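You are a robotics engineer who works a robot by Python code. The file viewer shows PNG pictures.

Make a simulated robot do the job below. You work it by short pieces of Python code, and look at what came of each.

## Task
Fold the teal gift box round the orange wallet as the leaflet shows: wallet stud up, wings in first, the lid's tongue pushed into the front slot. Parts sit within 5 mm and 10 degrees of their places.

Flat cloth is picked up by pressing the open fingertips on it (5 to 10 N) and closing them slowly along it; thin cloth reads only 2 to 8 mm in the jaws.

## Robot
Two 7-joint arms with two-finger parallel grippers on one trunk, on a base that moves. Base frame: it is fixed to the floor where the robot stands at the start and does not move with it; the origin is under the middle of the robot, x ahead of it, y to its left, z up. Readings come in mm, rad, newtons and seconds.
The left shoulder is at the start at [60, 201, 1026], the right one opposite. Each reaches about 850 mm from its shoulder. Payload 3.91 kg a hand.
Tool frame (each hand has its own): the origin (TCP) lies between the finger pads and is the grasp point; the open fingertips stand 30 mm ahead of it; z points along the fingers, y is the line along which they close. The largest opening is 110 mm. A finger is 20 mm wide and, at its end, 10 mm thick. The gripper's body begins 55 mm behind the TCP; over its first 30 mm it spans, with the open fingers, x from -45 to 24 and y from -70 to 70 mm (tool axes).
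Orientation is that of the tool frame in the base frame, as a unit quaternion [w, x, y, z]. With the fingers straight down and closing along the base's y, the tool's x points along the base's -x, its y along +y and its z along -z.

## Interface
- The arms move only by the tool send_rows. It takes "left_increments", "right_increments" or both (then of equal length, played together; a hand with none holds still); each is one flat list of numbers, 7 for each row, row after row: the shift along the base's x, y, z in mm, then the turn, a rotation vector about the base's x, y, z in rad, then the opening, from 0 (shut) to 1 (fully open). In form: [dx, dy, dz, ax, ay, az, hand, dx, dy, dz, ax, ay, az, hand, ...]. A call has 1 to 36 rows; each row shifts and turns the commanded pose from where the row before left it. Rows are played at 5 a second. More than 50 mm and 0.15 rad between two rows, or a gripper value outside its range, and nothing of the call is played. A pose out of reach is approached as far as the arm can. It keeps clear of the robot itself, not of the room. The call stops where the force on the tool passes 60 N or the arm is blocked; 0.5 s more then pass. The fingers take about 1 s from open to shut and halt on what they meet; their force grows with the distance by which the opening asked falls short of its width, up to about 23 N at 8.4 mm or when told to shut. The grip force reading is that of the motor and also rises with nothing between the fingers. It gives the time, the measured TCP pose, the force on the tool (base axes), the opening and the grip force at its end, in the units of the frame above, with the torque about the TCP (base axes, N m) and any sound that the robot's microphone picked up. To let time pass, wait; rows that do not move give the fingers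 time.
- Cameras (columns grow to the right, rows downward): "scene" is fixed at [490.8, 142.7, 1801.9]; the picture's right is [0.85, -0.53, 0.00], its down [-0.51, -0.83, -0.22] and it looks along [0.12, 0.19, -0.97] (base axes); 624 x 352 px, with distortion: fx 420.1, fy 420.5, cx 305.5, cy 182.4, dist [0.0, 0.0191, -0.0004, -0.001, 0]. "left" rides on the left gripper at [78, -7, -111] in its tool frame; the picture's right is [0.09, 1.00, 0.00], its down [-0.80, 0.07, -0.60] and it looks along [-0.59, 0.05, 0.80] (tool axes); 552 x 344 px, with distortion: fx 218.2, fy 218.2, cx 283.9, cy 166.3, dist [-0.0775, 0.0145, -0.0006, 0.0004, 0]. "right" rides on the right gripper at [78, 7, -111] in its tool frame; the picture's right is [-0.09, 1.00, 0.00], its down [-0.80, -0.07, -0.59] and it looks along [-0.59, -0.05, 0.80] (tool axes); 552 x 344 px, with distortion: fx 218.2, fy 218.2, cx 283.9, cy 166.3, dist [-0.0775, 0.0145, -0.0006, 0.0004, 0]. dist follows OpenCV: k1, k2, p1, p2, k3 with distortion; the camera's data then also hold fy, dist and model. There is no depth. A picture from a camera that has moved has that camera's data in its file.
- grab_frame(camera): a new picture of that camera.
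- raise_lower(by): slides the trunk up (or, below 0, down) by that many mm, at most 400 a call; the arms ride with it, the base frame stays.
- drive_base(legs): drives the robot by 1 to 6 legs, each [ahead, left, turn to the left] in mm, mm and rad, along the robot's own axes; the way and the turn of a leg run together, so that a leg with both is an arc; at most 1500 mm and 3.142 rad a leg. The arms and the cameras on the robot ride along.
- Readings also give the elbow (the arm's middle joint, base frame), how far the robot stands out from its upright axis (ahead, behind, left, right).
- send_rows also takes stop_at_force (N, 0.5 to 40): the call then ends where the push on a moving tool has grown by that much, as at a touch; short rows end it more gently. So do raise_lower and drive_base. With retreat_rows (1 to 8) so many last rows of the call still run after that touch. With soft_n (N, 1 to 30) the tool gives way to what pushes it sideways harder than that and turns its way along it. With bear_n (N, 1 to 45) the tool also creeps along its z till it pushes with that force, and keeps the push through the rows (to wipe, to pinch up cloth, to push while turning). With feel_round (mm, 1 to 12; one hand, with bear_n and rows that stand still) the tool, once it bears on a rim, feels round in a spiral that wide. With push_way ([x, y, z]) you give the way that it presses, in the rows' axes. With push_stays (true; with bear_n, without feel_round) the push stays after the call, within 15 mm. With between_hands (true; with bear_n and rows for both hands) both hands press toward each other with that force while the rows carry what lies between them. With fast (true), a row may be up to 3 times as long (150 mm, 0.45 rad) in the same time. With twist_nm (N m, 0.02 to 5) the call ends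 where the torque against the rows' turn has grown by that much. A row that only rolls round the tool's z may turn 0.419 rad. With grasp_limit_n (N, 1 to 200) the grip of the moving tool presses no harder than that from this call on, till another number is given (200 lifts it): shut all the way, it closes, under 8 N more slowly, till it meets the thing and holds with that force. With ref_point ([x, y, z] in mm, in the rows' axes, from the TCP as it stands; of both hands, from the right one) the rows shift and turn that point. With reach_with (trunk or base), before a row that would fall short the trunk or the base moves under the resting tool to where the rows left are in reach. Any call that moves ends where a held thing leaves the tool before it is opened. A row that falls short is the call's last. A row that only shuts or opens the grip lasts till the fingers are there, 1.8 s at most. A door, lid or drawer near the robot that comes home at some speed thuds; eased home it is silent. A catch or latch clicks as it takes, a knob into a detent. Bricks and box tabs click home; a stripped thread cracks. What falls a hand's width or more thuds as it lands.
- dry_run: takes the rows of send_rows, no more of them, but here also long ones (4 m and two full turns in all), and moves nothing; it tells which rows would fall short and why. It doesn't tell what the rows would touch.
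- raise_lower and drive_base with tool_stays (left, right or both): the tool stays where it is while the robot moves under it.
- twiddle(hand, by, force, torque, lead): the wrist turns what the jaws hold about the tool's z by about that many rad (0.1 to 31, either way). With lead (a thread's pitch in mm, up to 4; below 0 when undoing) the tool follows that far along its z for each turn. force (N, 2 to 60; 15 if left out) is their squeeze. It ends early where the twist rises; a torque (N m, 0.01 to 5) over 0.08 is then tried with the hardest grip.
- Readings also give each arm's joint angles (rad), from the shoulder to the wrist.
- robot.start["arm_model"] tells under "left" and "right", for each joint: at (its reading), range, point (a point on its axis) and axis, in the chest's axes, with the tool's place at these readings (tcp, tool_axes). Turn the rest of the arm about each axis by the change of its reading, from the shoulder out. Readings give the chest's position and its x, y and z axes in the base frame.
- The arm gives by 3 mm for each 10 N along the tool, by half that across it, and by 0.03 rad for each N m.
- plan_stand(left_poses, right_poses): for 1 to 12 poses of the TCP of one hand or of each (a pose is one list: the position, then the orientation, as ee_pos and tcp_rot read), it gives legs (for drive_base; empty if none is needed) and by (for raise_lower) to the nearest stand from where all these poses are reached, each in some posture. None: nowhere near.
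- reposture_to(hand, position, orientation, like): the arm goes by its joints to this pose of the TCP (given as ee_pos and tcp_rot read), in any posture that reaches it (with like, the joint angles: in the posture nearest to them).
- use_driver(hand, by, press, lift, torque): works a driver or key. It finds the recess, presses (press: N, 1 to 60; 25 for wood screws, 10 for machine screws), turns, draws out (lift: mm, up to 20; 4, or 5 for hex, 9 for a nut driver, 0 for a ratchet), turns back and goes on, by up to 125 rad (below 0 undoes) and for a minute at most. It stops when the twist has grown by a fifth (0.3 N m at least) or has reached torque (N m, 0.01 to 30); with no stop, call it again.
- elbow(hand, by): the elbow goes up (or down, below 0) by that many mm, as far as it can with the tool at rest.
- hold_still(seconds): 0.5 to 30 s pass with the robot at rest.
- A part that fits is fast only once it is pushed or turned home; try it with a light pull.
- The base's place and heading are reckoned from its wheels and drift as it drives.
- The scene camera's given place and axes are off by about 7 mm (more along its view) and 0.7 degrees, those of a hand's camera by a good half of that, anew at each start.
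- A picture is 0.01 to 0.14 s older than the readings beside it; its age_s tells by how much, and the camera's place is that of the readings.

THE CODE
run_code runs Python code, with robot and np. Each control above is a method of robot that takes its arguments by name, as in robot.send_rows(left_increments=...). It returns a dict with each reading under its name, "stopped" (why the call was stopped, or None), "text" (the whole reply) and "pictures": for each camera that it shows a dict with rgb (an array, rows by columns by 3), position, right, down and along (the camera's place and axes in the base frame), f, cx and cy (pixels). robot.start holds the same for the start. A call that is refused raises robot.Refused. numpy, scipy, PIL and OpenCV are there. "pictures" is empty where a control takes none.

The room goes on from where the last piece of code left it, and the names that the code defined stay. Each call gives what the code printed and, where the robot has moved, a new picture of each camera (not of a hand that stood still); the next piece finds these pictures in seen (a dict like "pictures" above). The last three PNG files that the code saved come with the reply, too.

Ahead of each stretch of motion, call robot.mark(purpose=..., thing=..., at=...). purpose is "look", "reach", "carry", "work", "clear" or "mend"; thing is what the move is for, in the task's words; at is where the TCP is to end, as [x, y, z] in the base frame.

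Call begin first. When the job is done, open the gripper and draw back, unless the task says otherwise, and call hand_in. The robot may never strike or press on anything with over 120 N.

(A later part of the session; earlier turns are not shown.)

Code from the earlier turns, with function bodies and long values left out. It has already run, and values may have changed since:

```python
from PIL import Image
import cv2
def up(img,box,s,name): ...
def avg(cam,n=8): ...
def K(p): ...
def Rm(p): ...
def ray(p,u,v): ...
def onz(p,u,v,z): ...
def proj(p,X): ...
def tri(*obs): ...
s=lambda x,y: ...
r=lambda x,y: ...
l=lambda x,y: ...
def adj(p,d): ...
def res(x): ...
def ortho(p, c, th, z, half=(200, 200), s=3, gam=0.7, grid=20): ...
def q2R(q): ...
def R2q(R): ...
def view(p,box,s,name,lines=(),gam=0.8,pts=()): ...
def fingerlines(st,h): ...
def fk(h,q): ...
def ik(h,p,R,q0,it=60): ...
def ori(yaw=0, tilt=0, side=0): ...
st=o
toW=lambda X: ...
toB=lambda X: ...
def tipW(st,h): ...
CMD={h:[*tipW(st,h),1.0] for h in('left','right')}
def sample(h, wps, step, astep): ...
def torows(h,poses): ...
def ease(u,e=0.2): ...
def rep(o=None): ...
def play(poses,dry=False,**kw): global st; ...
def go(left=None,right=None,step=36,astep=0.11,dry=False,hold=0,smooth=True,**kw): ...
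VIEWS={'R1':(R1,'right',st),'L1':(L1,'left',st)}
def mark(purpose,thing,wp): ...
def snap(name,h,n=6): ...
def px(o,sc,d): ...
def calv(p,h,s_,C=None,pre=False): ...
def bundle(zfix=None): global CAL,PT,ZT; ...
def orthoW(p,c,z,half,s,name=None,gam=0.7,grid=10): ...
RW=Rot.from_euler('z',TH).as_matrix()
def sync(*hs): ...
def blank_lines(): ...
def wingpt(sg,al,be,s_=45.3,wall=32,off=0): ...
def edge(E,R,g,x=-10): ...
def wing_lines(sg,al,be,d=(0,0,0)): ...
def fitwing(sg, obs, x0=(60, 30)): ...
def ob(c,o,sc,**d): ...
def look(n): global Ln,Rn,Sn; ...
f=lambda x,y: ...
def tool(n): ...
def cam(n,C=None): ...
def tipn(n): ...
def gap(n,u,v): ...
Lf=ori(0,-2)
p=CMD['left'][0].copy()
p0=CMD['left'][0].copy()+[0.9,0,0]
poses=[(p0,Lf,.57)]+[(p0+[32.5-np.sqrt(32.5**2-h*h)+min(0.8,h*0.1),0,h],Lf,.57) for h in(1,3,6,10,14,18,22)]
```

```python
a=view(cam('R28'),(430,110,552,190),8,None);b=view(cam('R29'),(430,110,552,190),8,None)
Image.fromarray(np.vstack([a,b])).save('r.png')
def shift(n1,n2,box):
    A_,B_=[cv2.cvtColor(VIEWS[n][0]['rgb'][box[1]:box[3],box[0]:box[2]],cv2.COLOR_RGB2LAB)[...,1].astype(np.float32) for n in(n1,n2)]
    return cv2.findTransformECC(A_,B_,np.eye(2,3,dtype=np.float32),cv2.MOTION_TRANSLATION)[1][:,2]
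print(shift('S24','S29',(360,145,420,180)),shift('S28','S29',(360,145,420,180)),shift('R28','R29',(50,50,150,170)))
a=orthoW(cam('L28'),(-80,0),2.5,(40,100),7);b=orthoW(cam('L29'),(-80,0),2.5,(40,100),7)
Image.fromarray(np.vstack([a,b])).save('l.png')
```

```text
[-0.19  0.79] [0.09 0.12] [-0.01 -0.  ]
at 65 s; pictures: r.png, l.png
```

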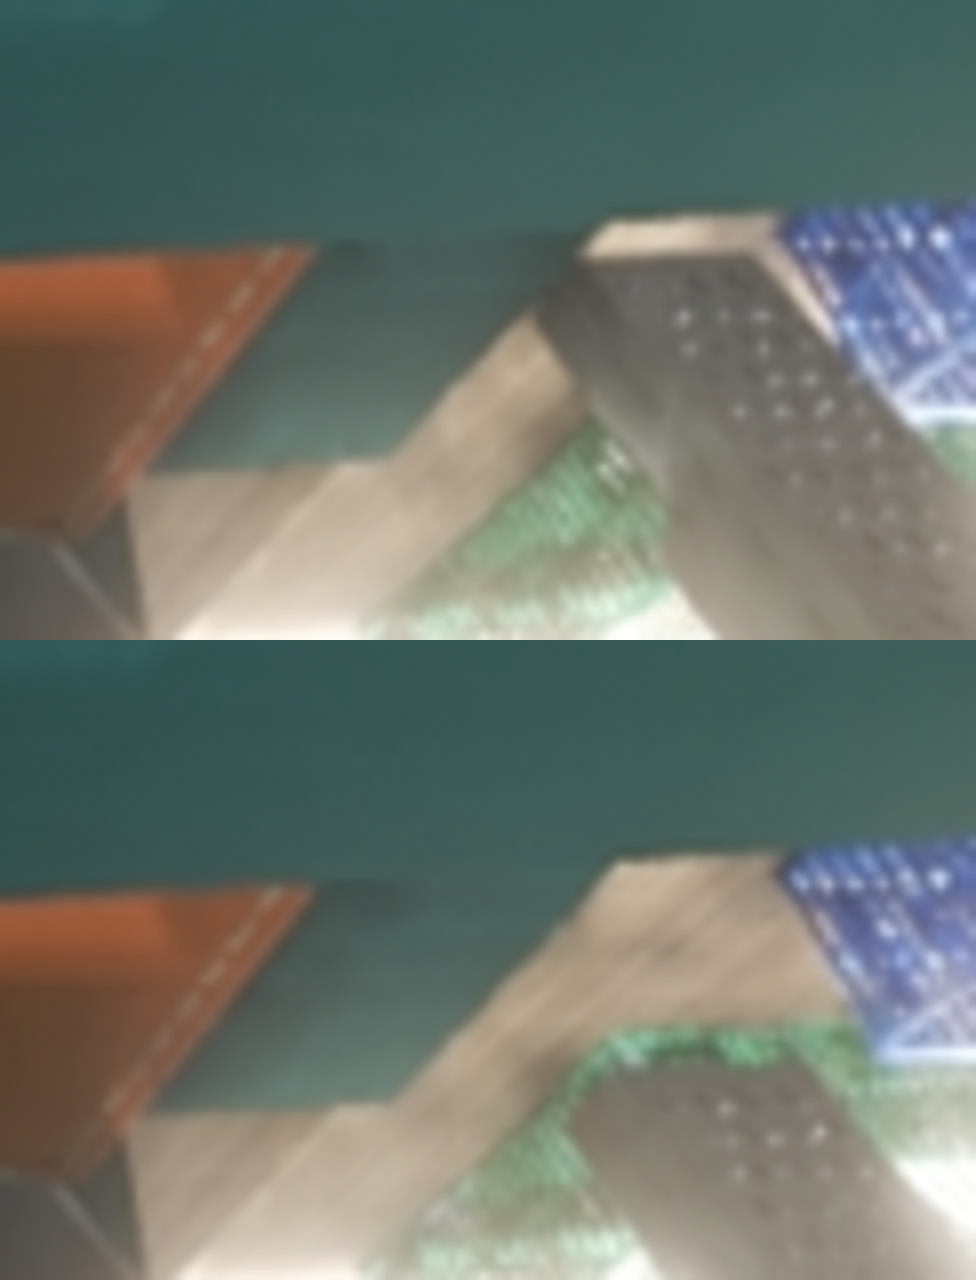

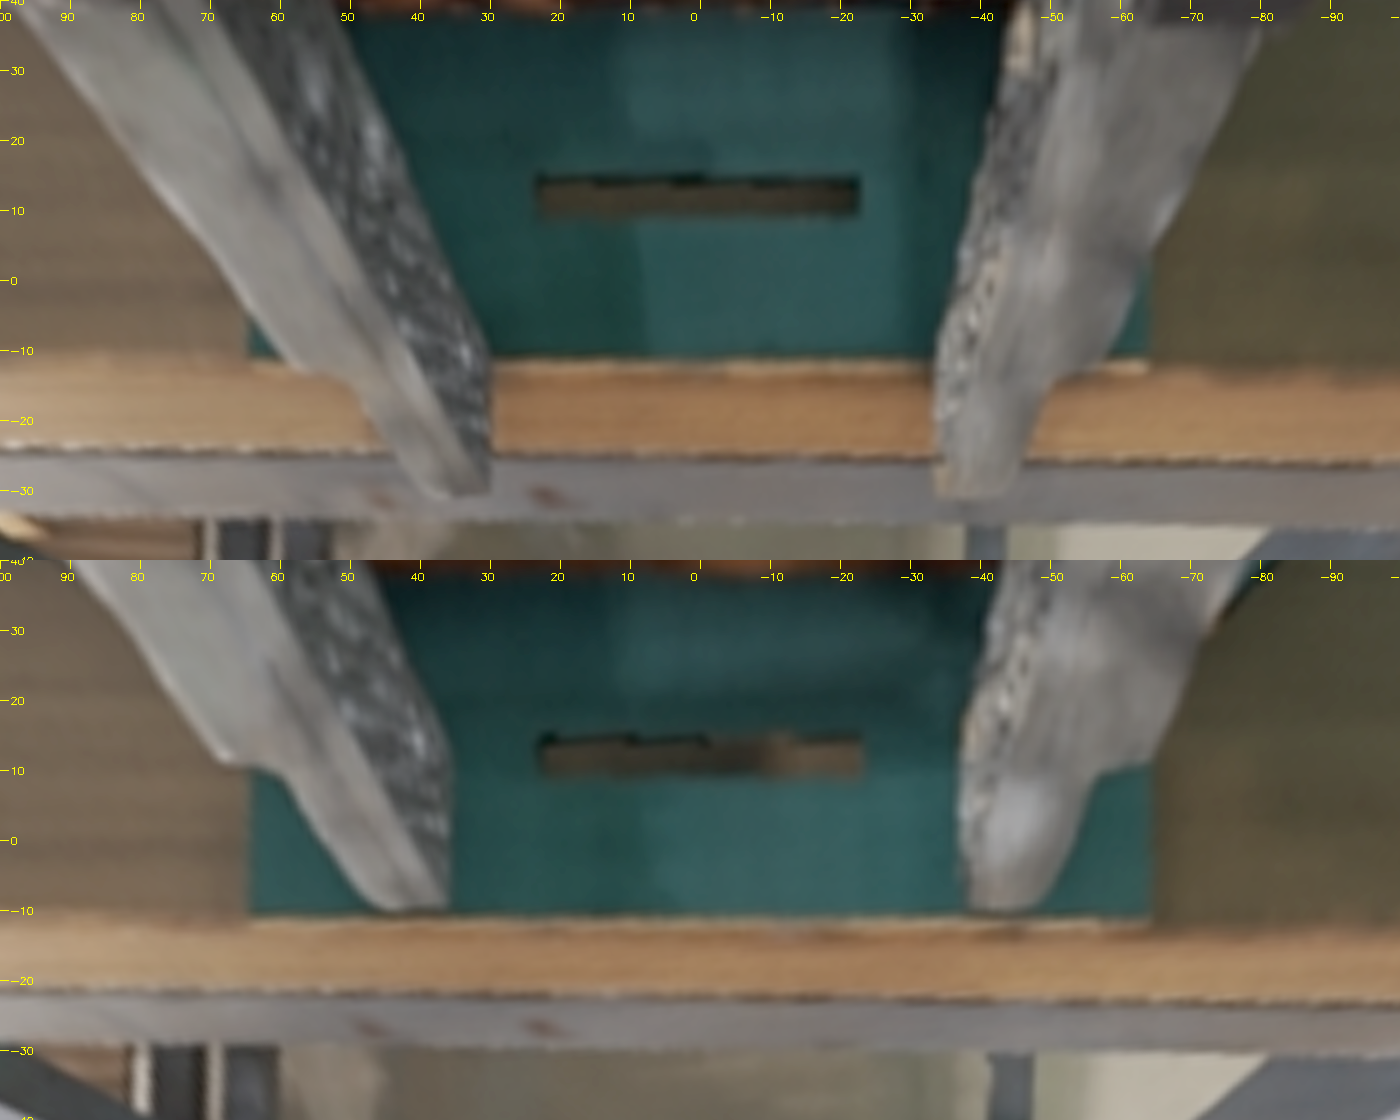

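```python
def pad(E,R,g,sgn=-1):return(np.array(E,float)-sgn*55*g*R[:,1],R,g)
Rp=ori(90,0,2);Lh=ori(0,20);print(Rp)
wr=[((100,0,22),ori(90,12),.4),pad((252,0,20),Rp,1),pad((255,0,9),Rp,1)]
wl=[((-70,5,38),ori(0,8),.45),((-25,7,32),Lh,.4)]
go(left=wl,right=wr,step=20,dry=True)
mark('reach',"lid's tongue",wr[-1])
go(left=wl,right=wr,step=20,hold=2)
look(30);print(tipn('R30')[0]-55*tipn('R30')[1][:,1])
view(Rn,(110,70,480,220),4,'r.png');orthoW(Rn,(200,0),2.5,(70,80),7,'o.png');
```

```text
[[-0.   -1.   -0.03]
 [-1.    0.    0.  ]
 [ 0.    0.03 -1.  ]]
every row is in reach
t 67.4 stopped: None | trunk 1025.6
  left tip [-24.19   6.04  32.47] d [ 0.81 -0.96  0.47] dR [-0.16  0.24 -0.19] F [ 0.34 -0.62 -0.3 ] M [-0.01  0.    0.01] w 43.6 0.1
  right tip [198.8    1.14  10.81] d [-1.23  1.14 -0.11] dR [ 0.05 -0.53  0.01] F [ 0.07 -0.12 -0.3 ] M [-0.02 -0.    0.  ] w 109.9 0.0
  > left_mean force: [-0.07, 0.24, -0.08]
  > right_mean force: [0.33, -0.19, 0.11]
  > left joints allow a turn about the tool's z of: [4.712, -3.316]
  > right joints allow a turn about the tool's z of: [4.363, -1.92]
[253.26   0.34   9.29]
at 67 s; pictures: scene, right, left, r.png, o.png
```

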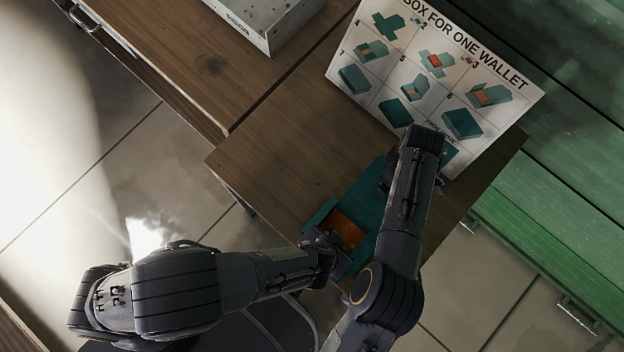

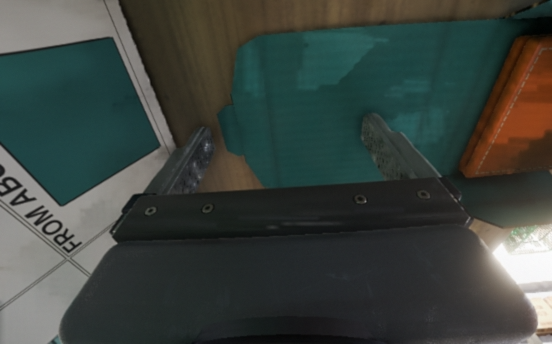

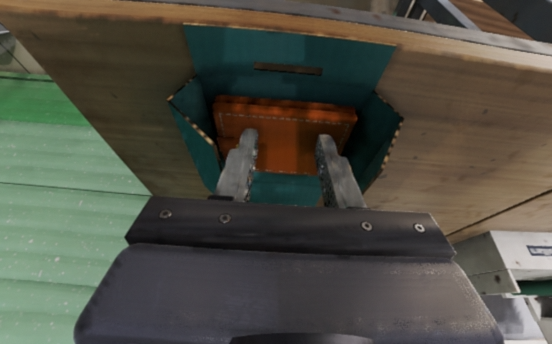

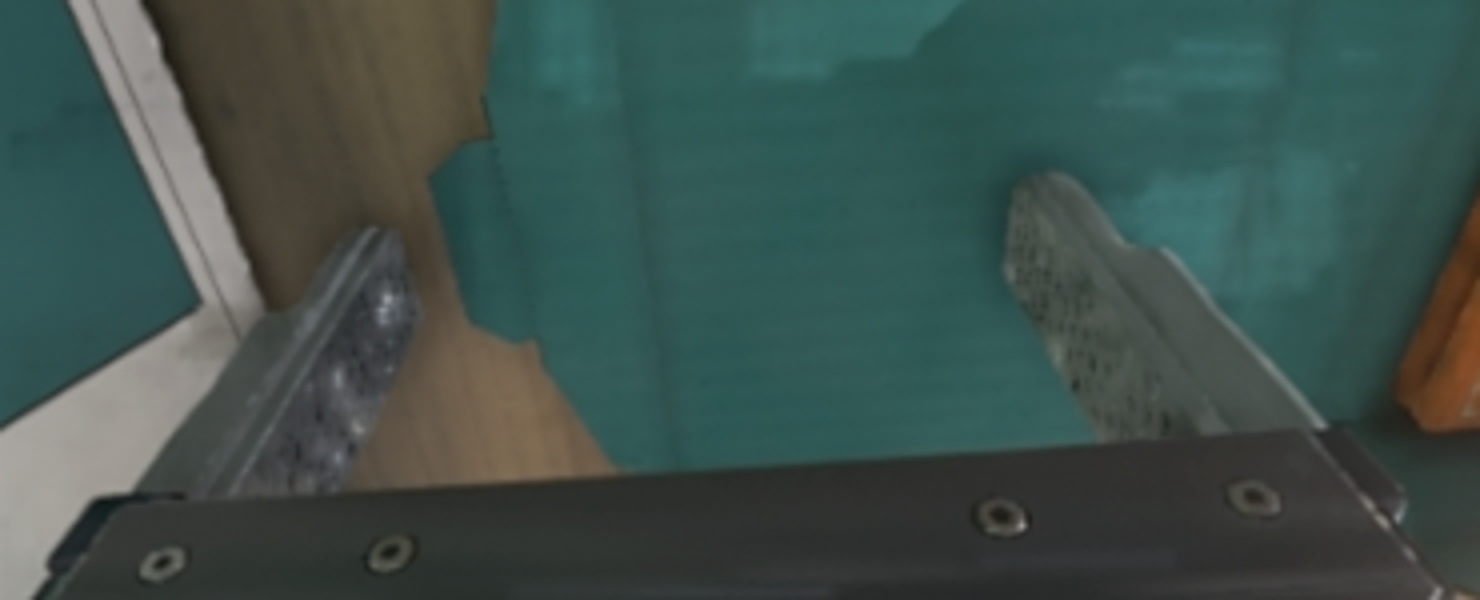

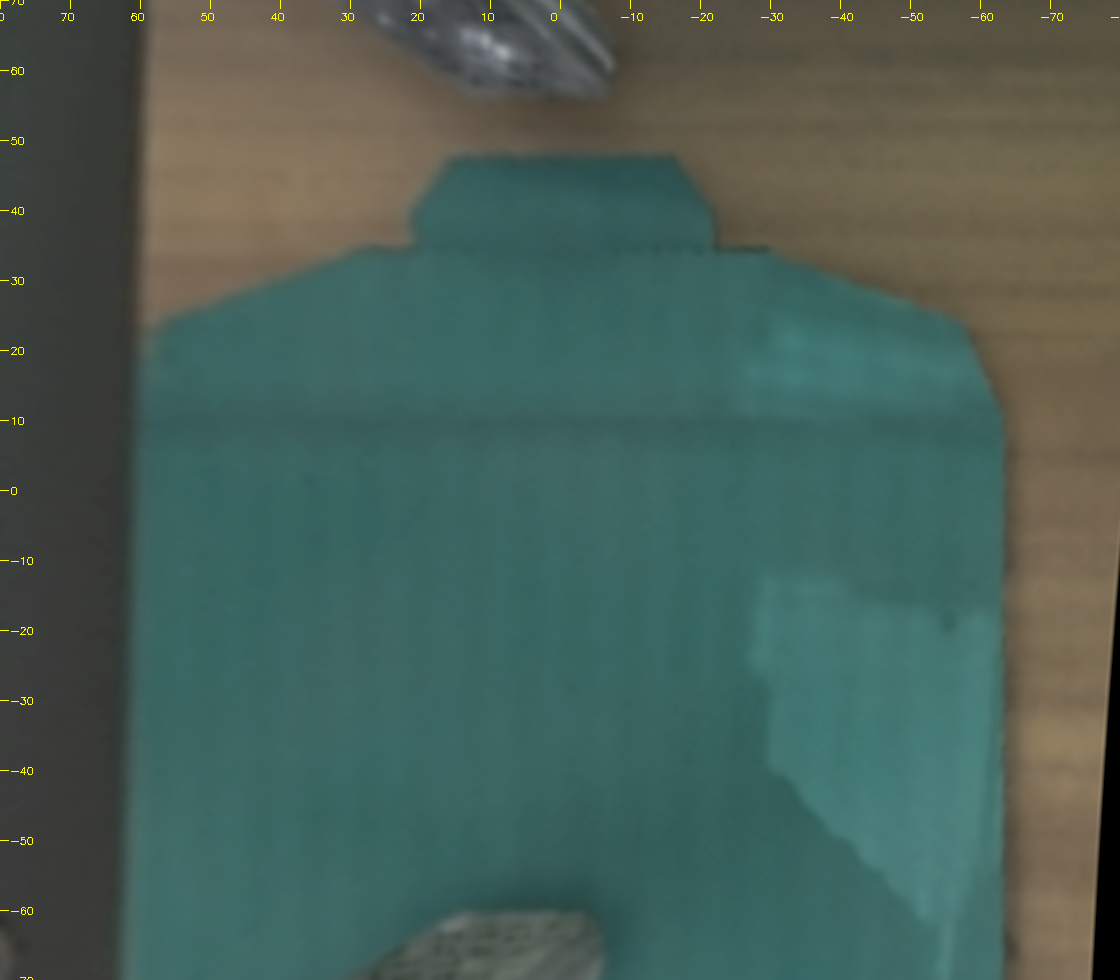

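```python
def mf(h):return np.array(st[h+'_mean force'])@RW
Rp=ori(90,0,2.5)
mark('mend','teal gift box',pad((237,0,1),Rp,1))
go(right=[pad((254,-0.5,0.8),Rp,1)],step=3,hold=3)
fz=mf('right')[2];z0=0.8+np.clip((fz-2.5)/2.5,-1.5,2);print(fz,z0)
if fz>0.8:
    go(right=[pad((250,-0.5,z0),Rp,1),pad((237,-0.5,z0),Rp,1)],step=3.5,hold=2)
look(31)
def padn(n):
    t,R=tipn(n);return t-VIEWS[n][2]['right_grip_width']/2*R[:,1]
print(padn('R31'))
orthoW(Rn,(200,0),2.5,(70,80),7,'o.png');orthoW(Ln,(-40,0),2.5,(80,100),6,'l.png');
```

```text
t 68.7 stopped: None | trunk 1025.6
  left tip [-24.29   6.06  32.37] d [ 0.71 -0.94  0.37] dR [-0.14  0.24 -0.3 ] F [ 0.18  0.26 -0.5 ] M [ 0.   -0.02 -0.04] w 43.6 0.0
  right tip [198.94  -0.52   2.82] d [-0.11 -0.02 -0.38] dR [-0.14 -0.6  -0.08] F [ 0.02  0.41 -0.4 ] M [ 0.02 -0.03  0.01] w 109.9 0.1
  > left_mean force: [0.12, 0.02, 0.1]
  > right_mean force: [-0.08, -0.39, 0.21]
  > right joints allow a turn about the tool's z of: [4.189, -1.92]
0.21 -0.11599999999999999
[254.02  -0.92   1.32]
at 69 s; pictures: scene, right, o.png, l.png
```

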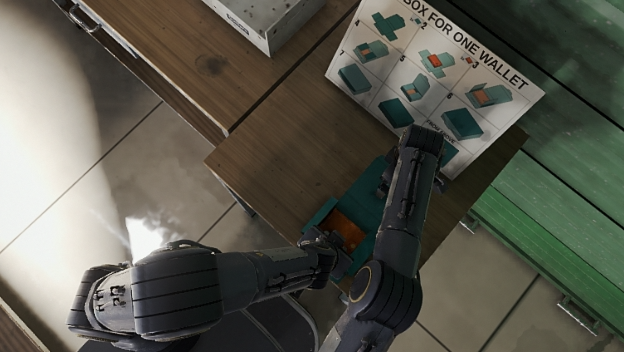

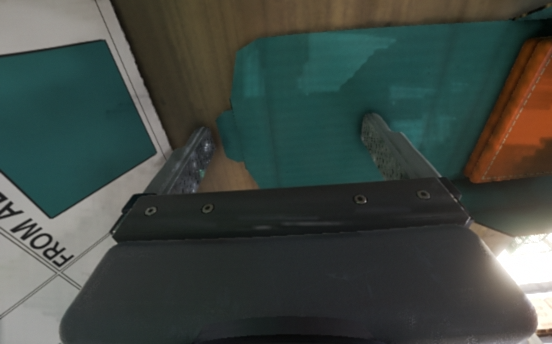

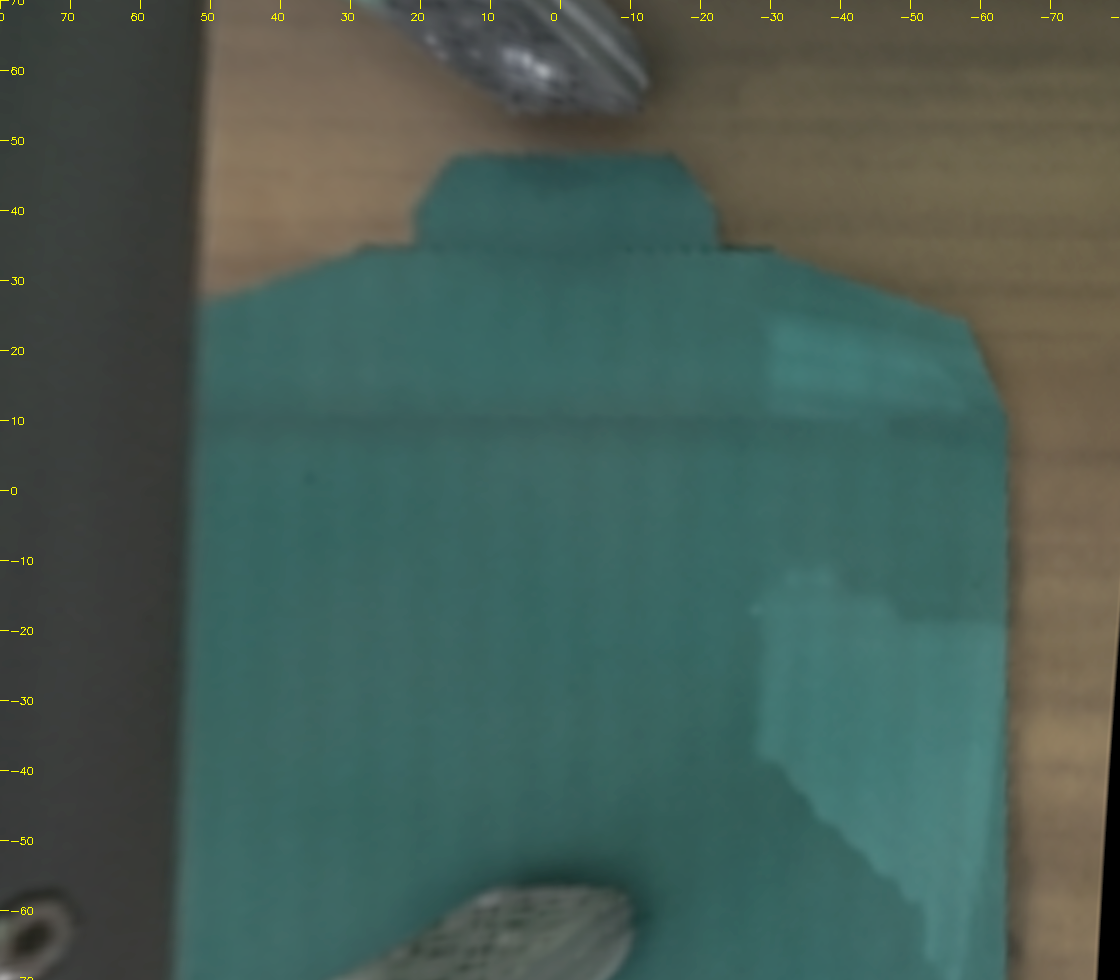

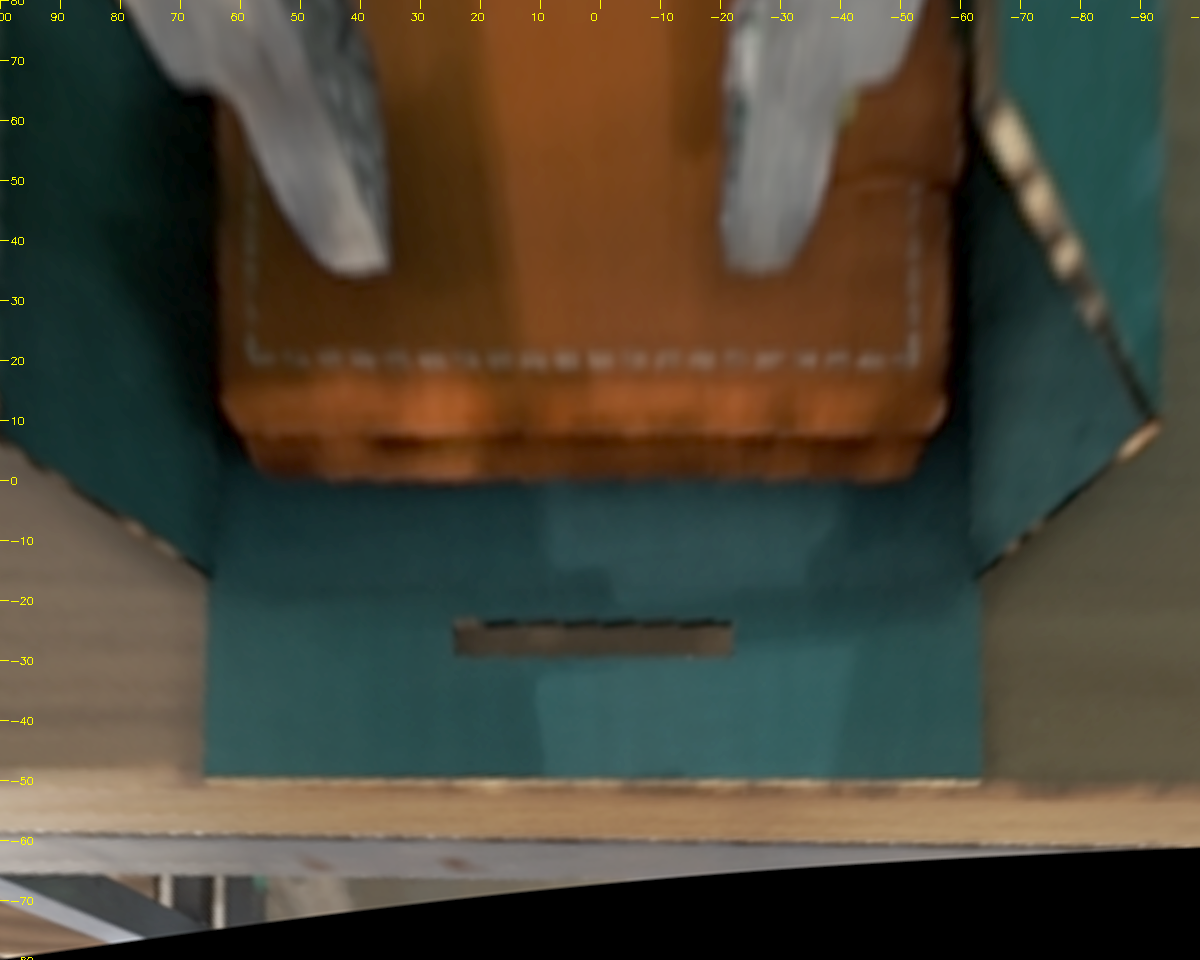

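```python
go(right=[pad((251,-0.5,-0.6),Rp,1)],step=2,hold=3)
fz=mf('right')[2];z0=-0.6+np.clip((fz-2)/2.5,-1,2);print(fz,z0)
if fz>0.8:
    go(right=[pad((249,-0.5,z0),Rp,1),pad((235.5,-0.5,z0),Rp,1)],step=3.5,hold=2)
look(32);print(padn('R32'))
orthoW(Rn,(200,0),2.5,(70,80),7,'o.png');orthoW(Ln,(-40,0),2.5,(80,100),6,'l.png');
```

```text
t 69.8 stopped: None | trunk 1025.6
  left tip [-24.29   6.06  32.37] d [ 0.71 -0.94  0.37] dR [-0.14  0.24 -0.3 ] F [-0.42  0.33 -0.3 ] M [-0.01  0.   -0.01] w 43.6 0.1
  right tip [197.52   1.16   3.31] d [1.46 1.66 1.51] dR [-0.02 -0.94 -0.08] F [ 2.37 -0.81  4.2 ] M [ 0.03 -0.3   0.01] w 109.9 0.1
  > left_mean force: [-0.15, 0.35, 0.22]
  > right_mean force: [2.53, 0.24, 3.33]
  > right joints allow a turn about the tool's z of: [4.014, -1.92]
3.33 -0.06799999999999995
t 71.3 stopped: None | trunk 1025.6
  left tip [-24.19   6.03  32.37] d [ 0.81 -0.97  0.37] dR [-0.14  0.24 -0.3 ] F [-0.16  0.15  0.  ] M [-0.02 -0.01  0.03] w 43.6 0.0
  right tip [180.89   1.43   2.91] d [0.34 1.93 0.58] dR [-0.07 -0.69 -0.08] F [ 2.1  -0.31  1.8 ] M [ 0.03 -0.23 -0.03] w 109.9 0.1
  > left_mean force: [0.39, 0.09, -0.16]
  > right_mean force: [2.81, 0.13, 2.22]
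  > right joints allow a turn about the tool's z of: [3.665, -1.92]
[236.24   1.29   1.34]
at 71 s; pictures: scene, right, o.png, l.png
```

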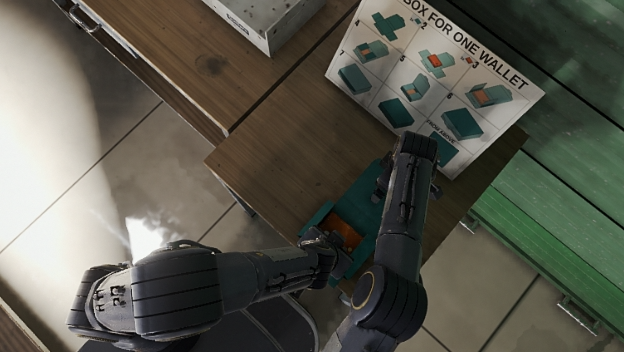

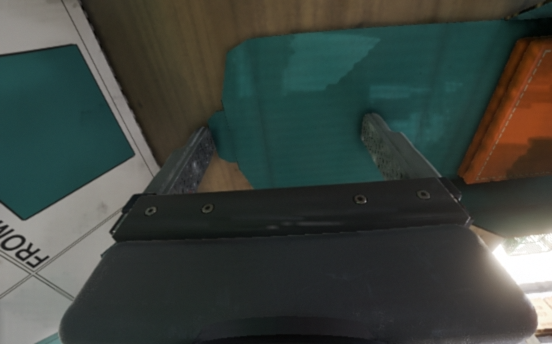

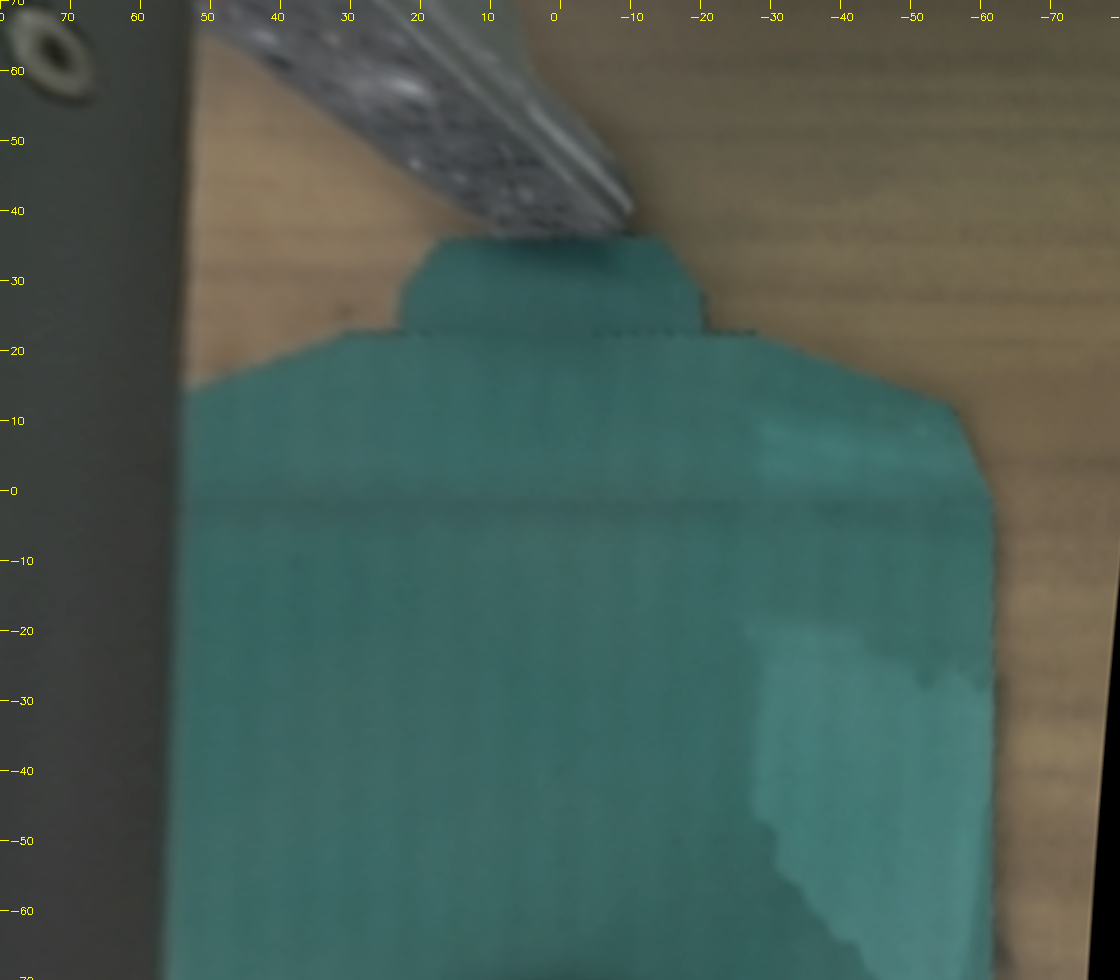

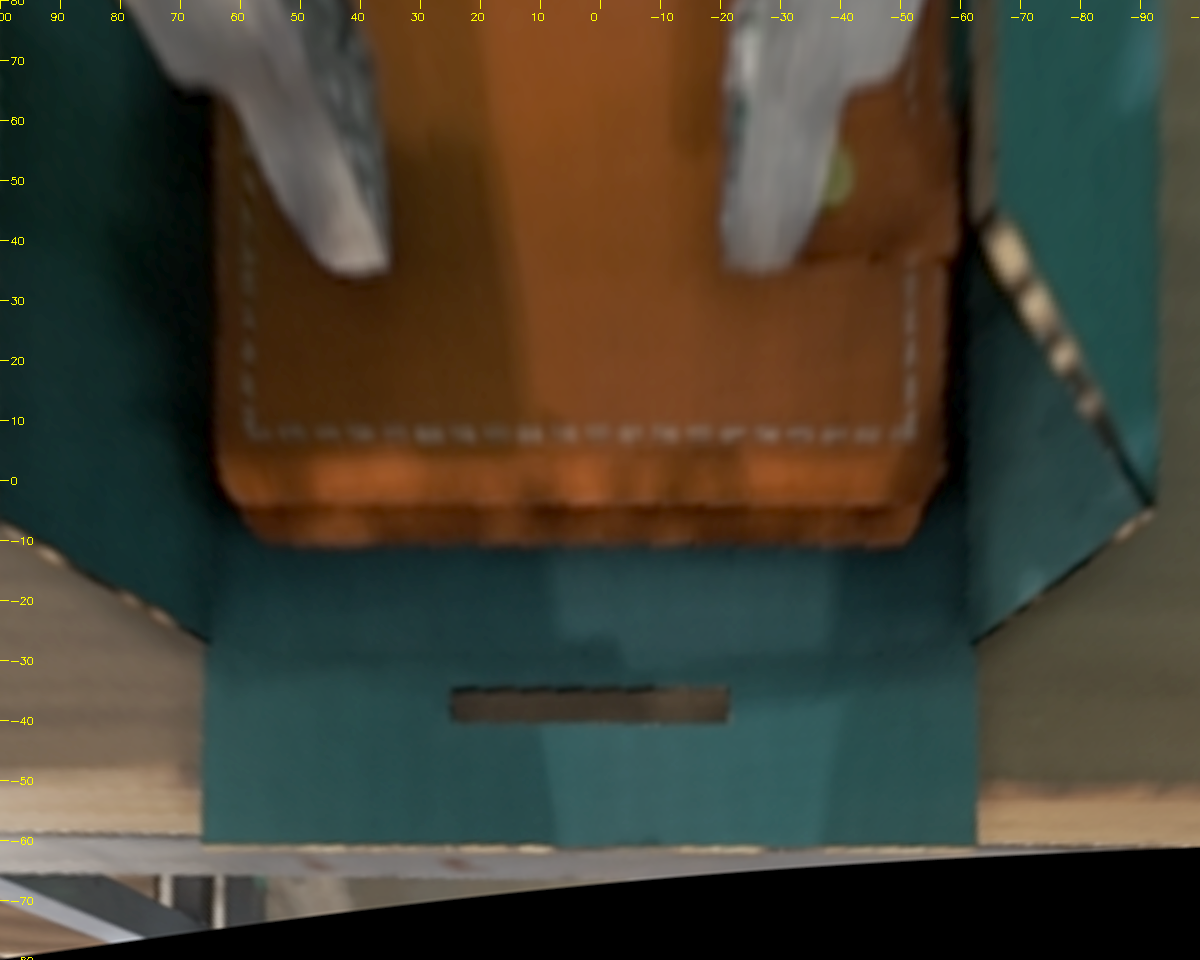

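```python
mark('reach','orange wallet',((-25,7,21),Lh))
go(left=[((-25,7,20.6),Lh,.4)],step=4,hold=3)
ca=235.5-0.5-13.6
poses=[pad((ca+13.6*np.cos(t),-0.5,0.6+12*np.sin(t)),Rp,1) for t in np.radians([0,8,18,30,45,60])]
if mf('left')[2]>4:
    mark('work',"lid's tongue",poses[-1])
    play({'right':poses+[poses[-1]]*2})
look(33);print(padn('R33'))
view(Rn,(160,80,310,190),9,'r.png');
```

```text
t 72.6 stopped: None | trunk 1025.7
  left tip [-24.77   4.81  23.37] d [ 0.23 -2.19  2.77] dR [-0.03  0.22 -0.28] F [-1.65  0.07  4.5 ] M [0.05 0.02 0.  ] w 43.9 0.7
  right tip [180.79   1.46   2.91] d [0.24 1.96 0.58] dR [-0.07 -0.69 -0.08] F [ 2.93 -0.66  3.1 ] M [ 0.   -0.27 -0.04] w 109.9 0.1
  > left_mean force: [-1.11, 0.63, 5.0]
  > right_mean force: [3.29, 0.78, 2.01]
  > left joints allow a turn about the tool's z of: [4.712, -3.316]
t 74.3 stopped: None | trunk 1025.6
  left tip [-25.06   4.36  23.35] d [-0.06 -2.64  2.75] dR [-0.01  0.33 -0.27] F [-2.67 -0.56  4.5 ] M [0.05 0.04 0.  ] w 43.6 0.1
  right tip [172.73  -0.7   13.02] d [-0.52 -0.2  -0.37] dR [-0.11 -0.44 -0.08] F [ 4.21 -0.93  0.5 ] M [-0.01 -0.12 -0.07] w 109.9 0.1
  > left_mean force: [-2.04, 0.01, 5.41]
  > right_mean force: [4.19, 0.89, 0.16]
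  > right joints allow a turn about the tool's z of: [3.84, -1.92]
[228.21  -1.06  11.01]
at 74 s; pictures: scene, right, left, r.png
```

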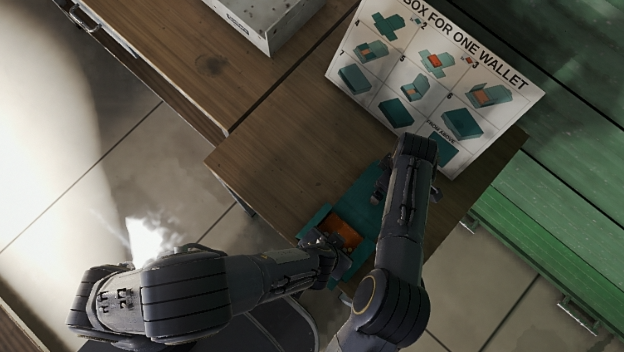

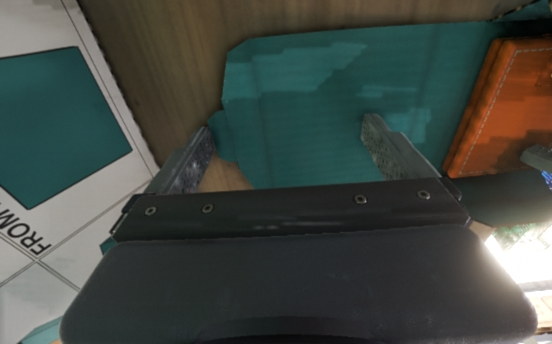

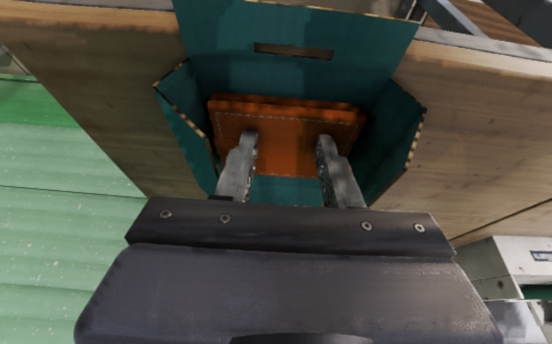

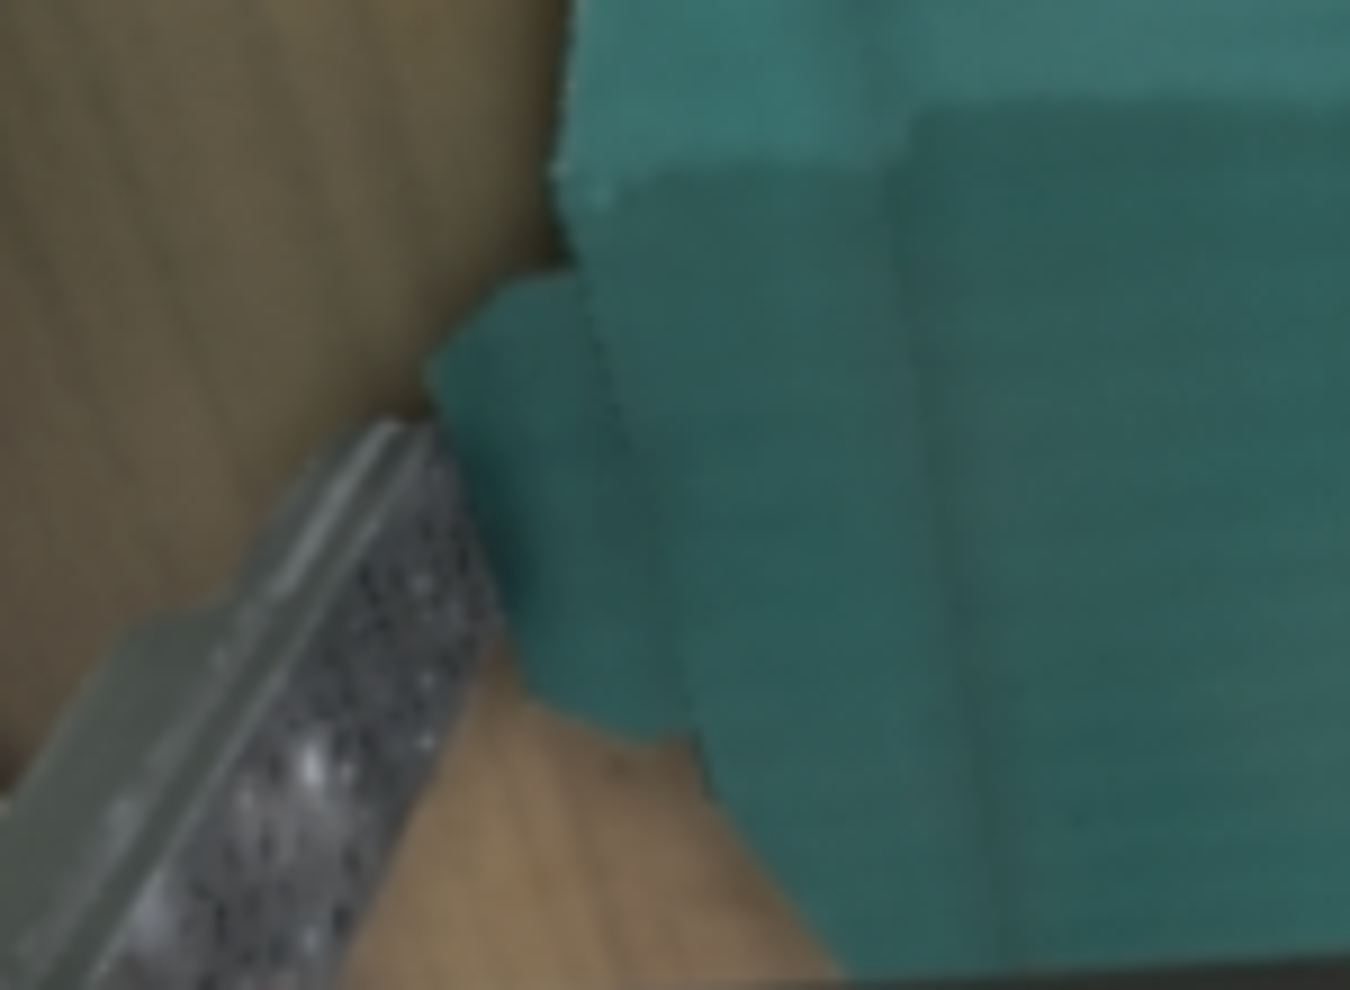

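```python
a=orthoW(Ln,(-40,0),2.5,(80,100),4);b=orthoW(Ln,(-40,0),18.5,(80,100),4)
a2=orthoW(cam('L32'),(-40,0),2.5,(80,100),4);b2=orthoW(cam('L32'),(-40,0),18.5,(80,100),4)
Image.fromarray(np.vstack([np.hstack([a2,b2]),np.hstack([a,b])])).save('l.png')
a=view(cam('R32'),(190,25,300,195),7,None);b=view(Rn,(190,25,300,195),7,None);Image.fromarray(np.hstack([a,b])).save('r.png')
```

```text
at 74 s; pictures: l.png, r.png
```

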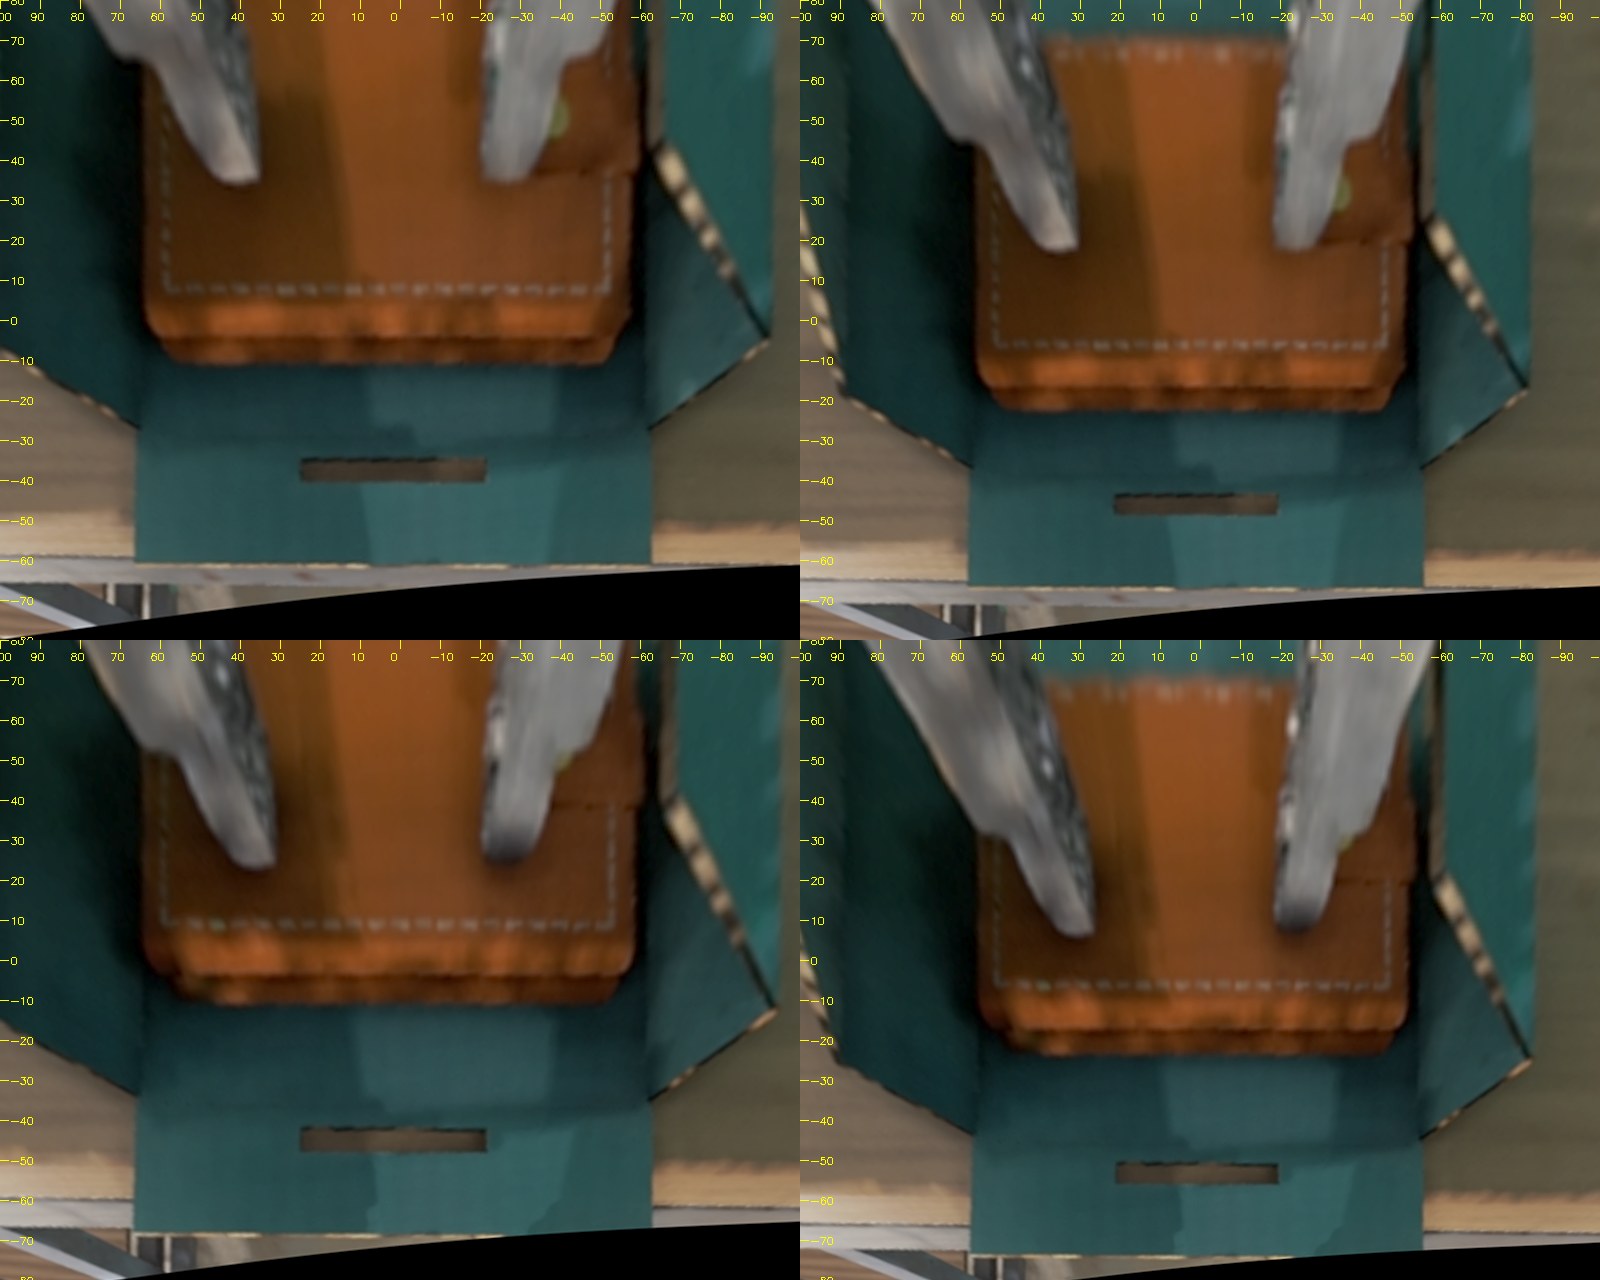

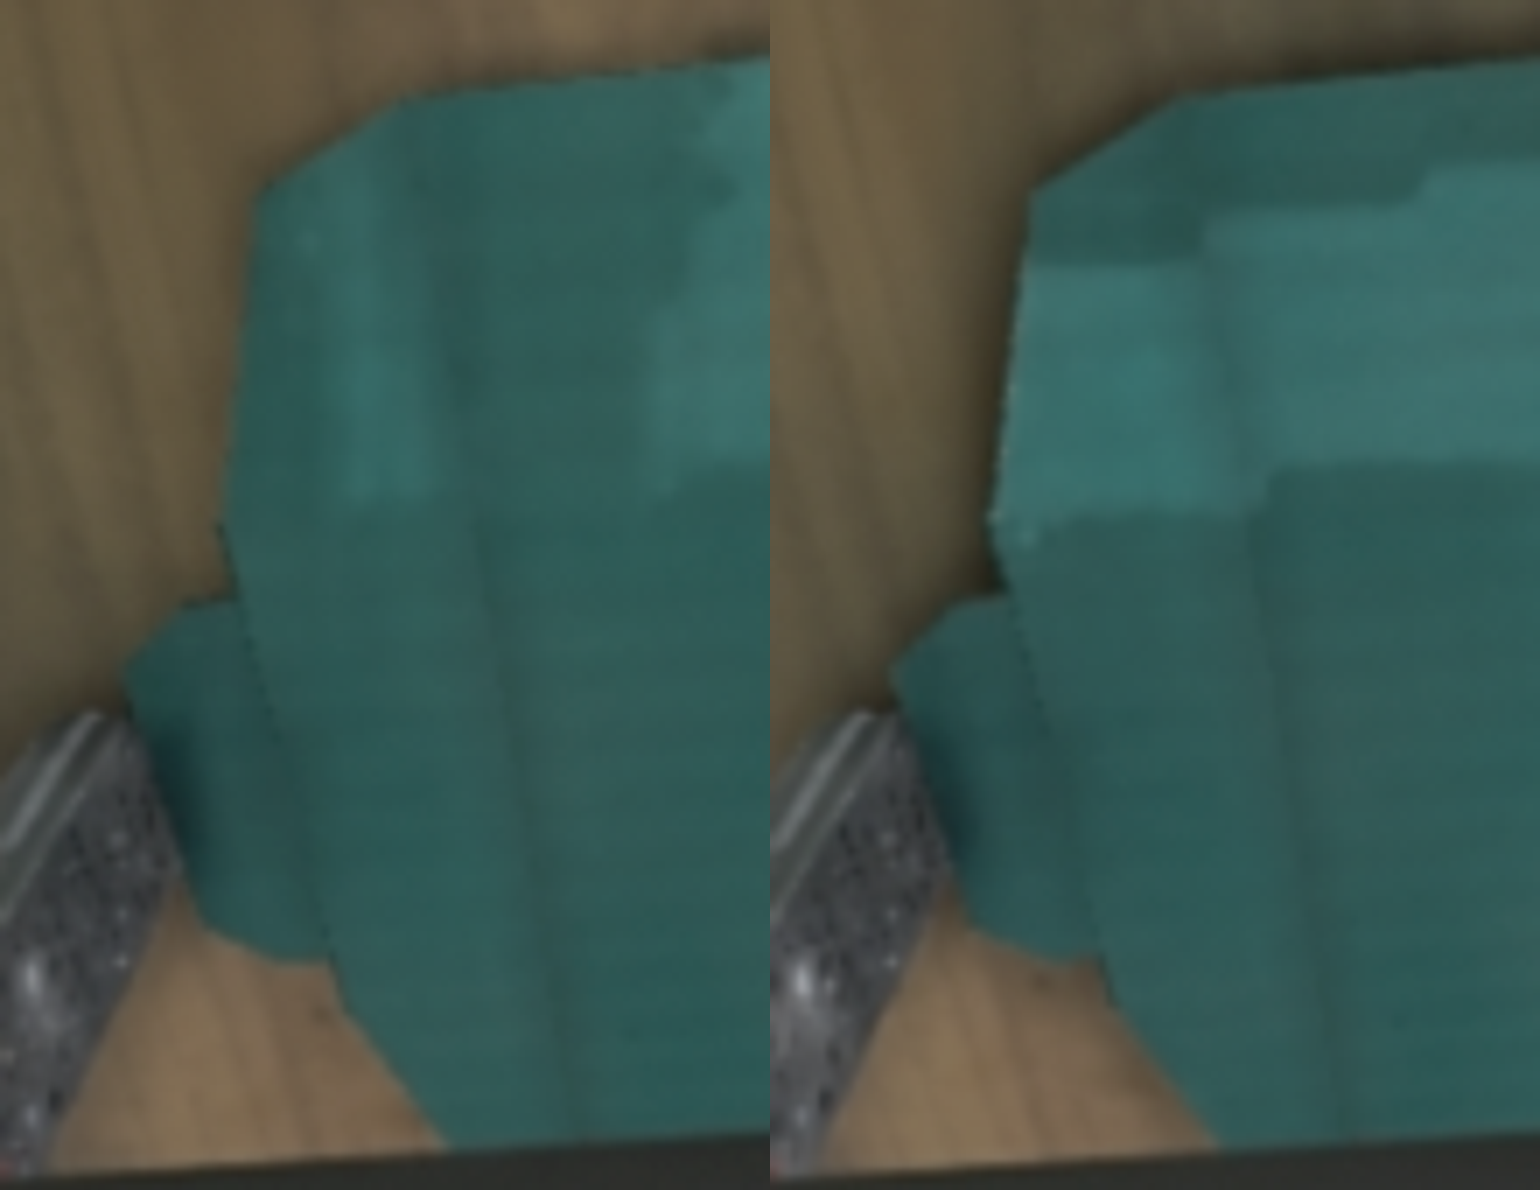

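```python
def crop(n,box,s,rot=True,gam=0.6):
    im=view(VIEWS[n][0],box,s,None,gam=gam);return im[::-1,::-1] if rot else im
Image.fromarray(np.hstack([crop('R25',(0,190,130,344),6),crop('R24',(0,190,130,344),6)])).save('a.png')
Image.fromarray(np.hstack([crop('R11',(0,150,140,290),5.5),crop('R14',(0,140,140,280),5.5)])).save('b.png')
Image.fromarray(np.hstack([crop('L1',(0,235,120,344),6),crop('R16',(0,150,120,259),6)])).save('c.png')
```

```text
at 74 s; pictures: a.png, b.png, c.png
```

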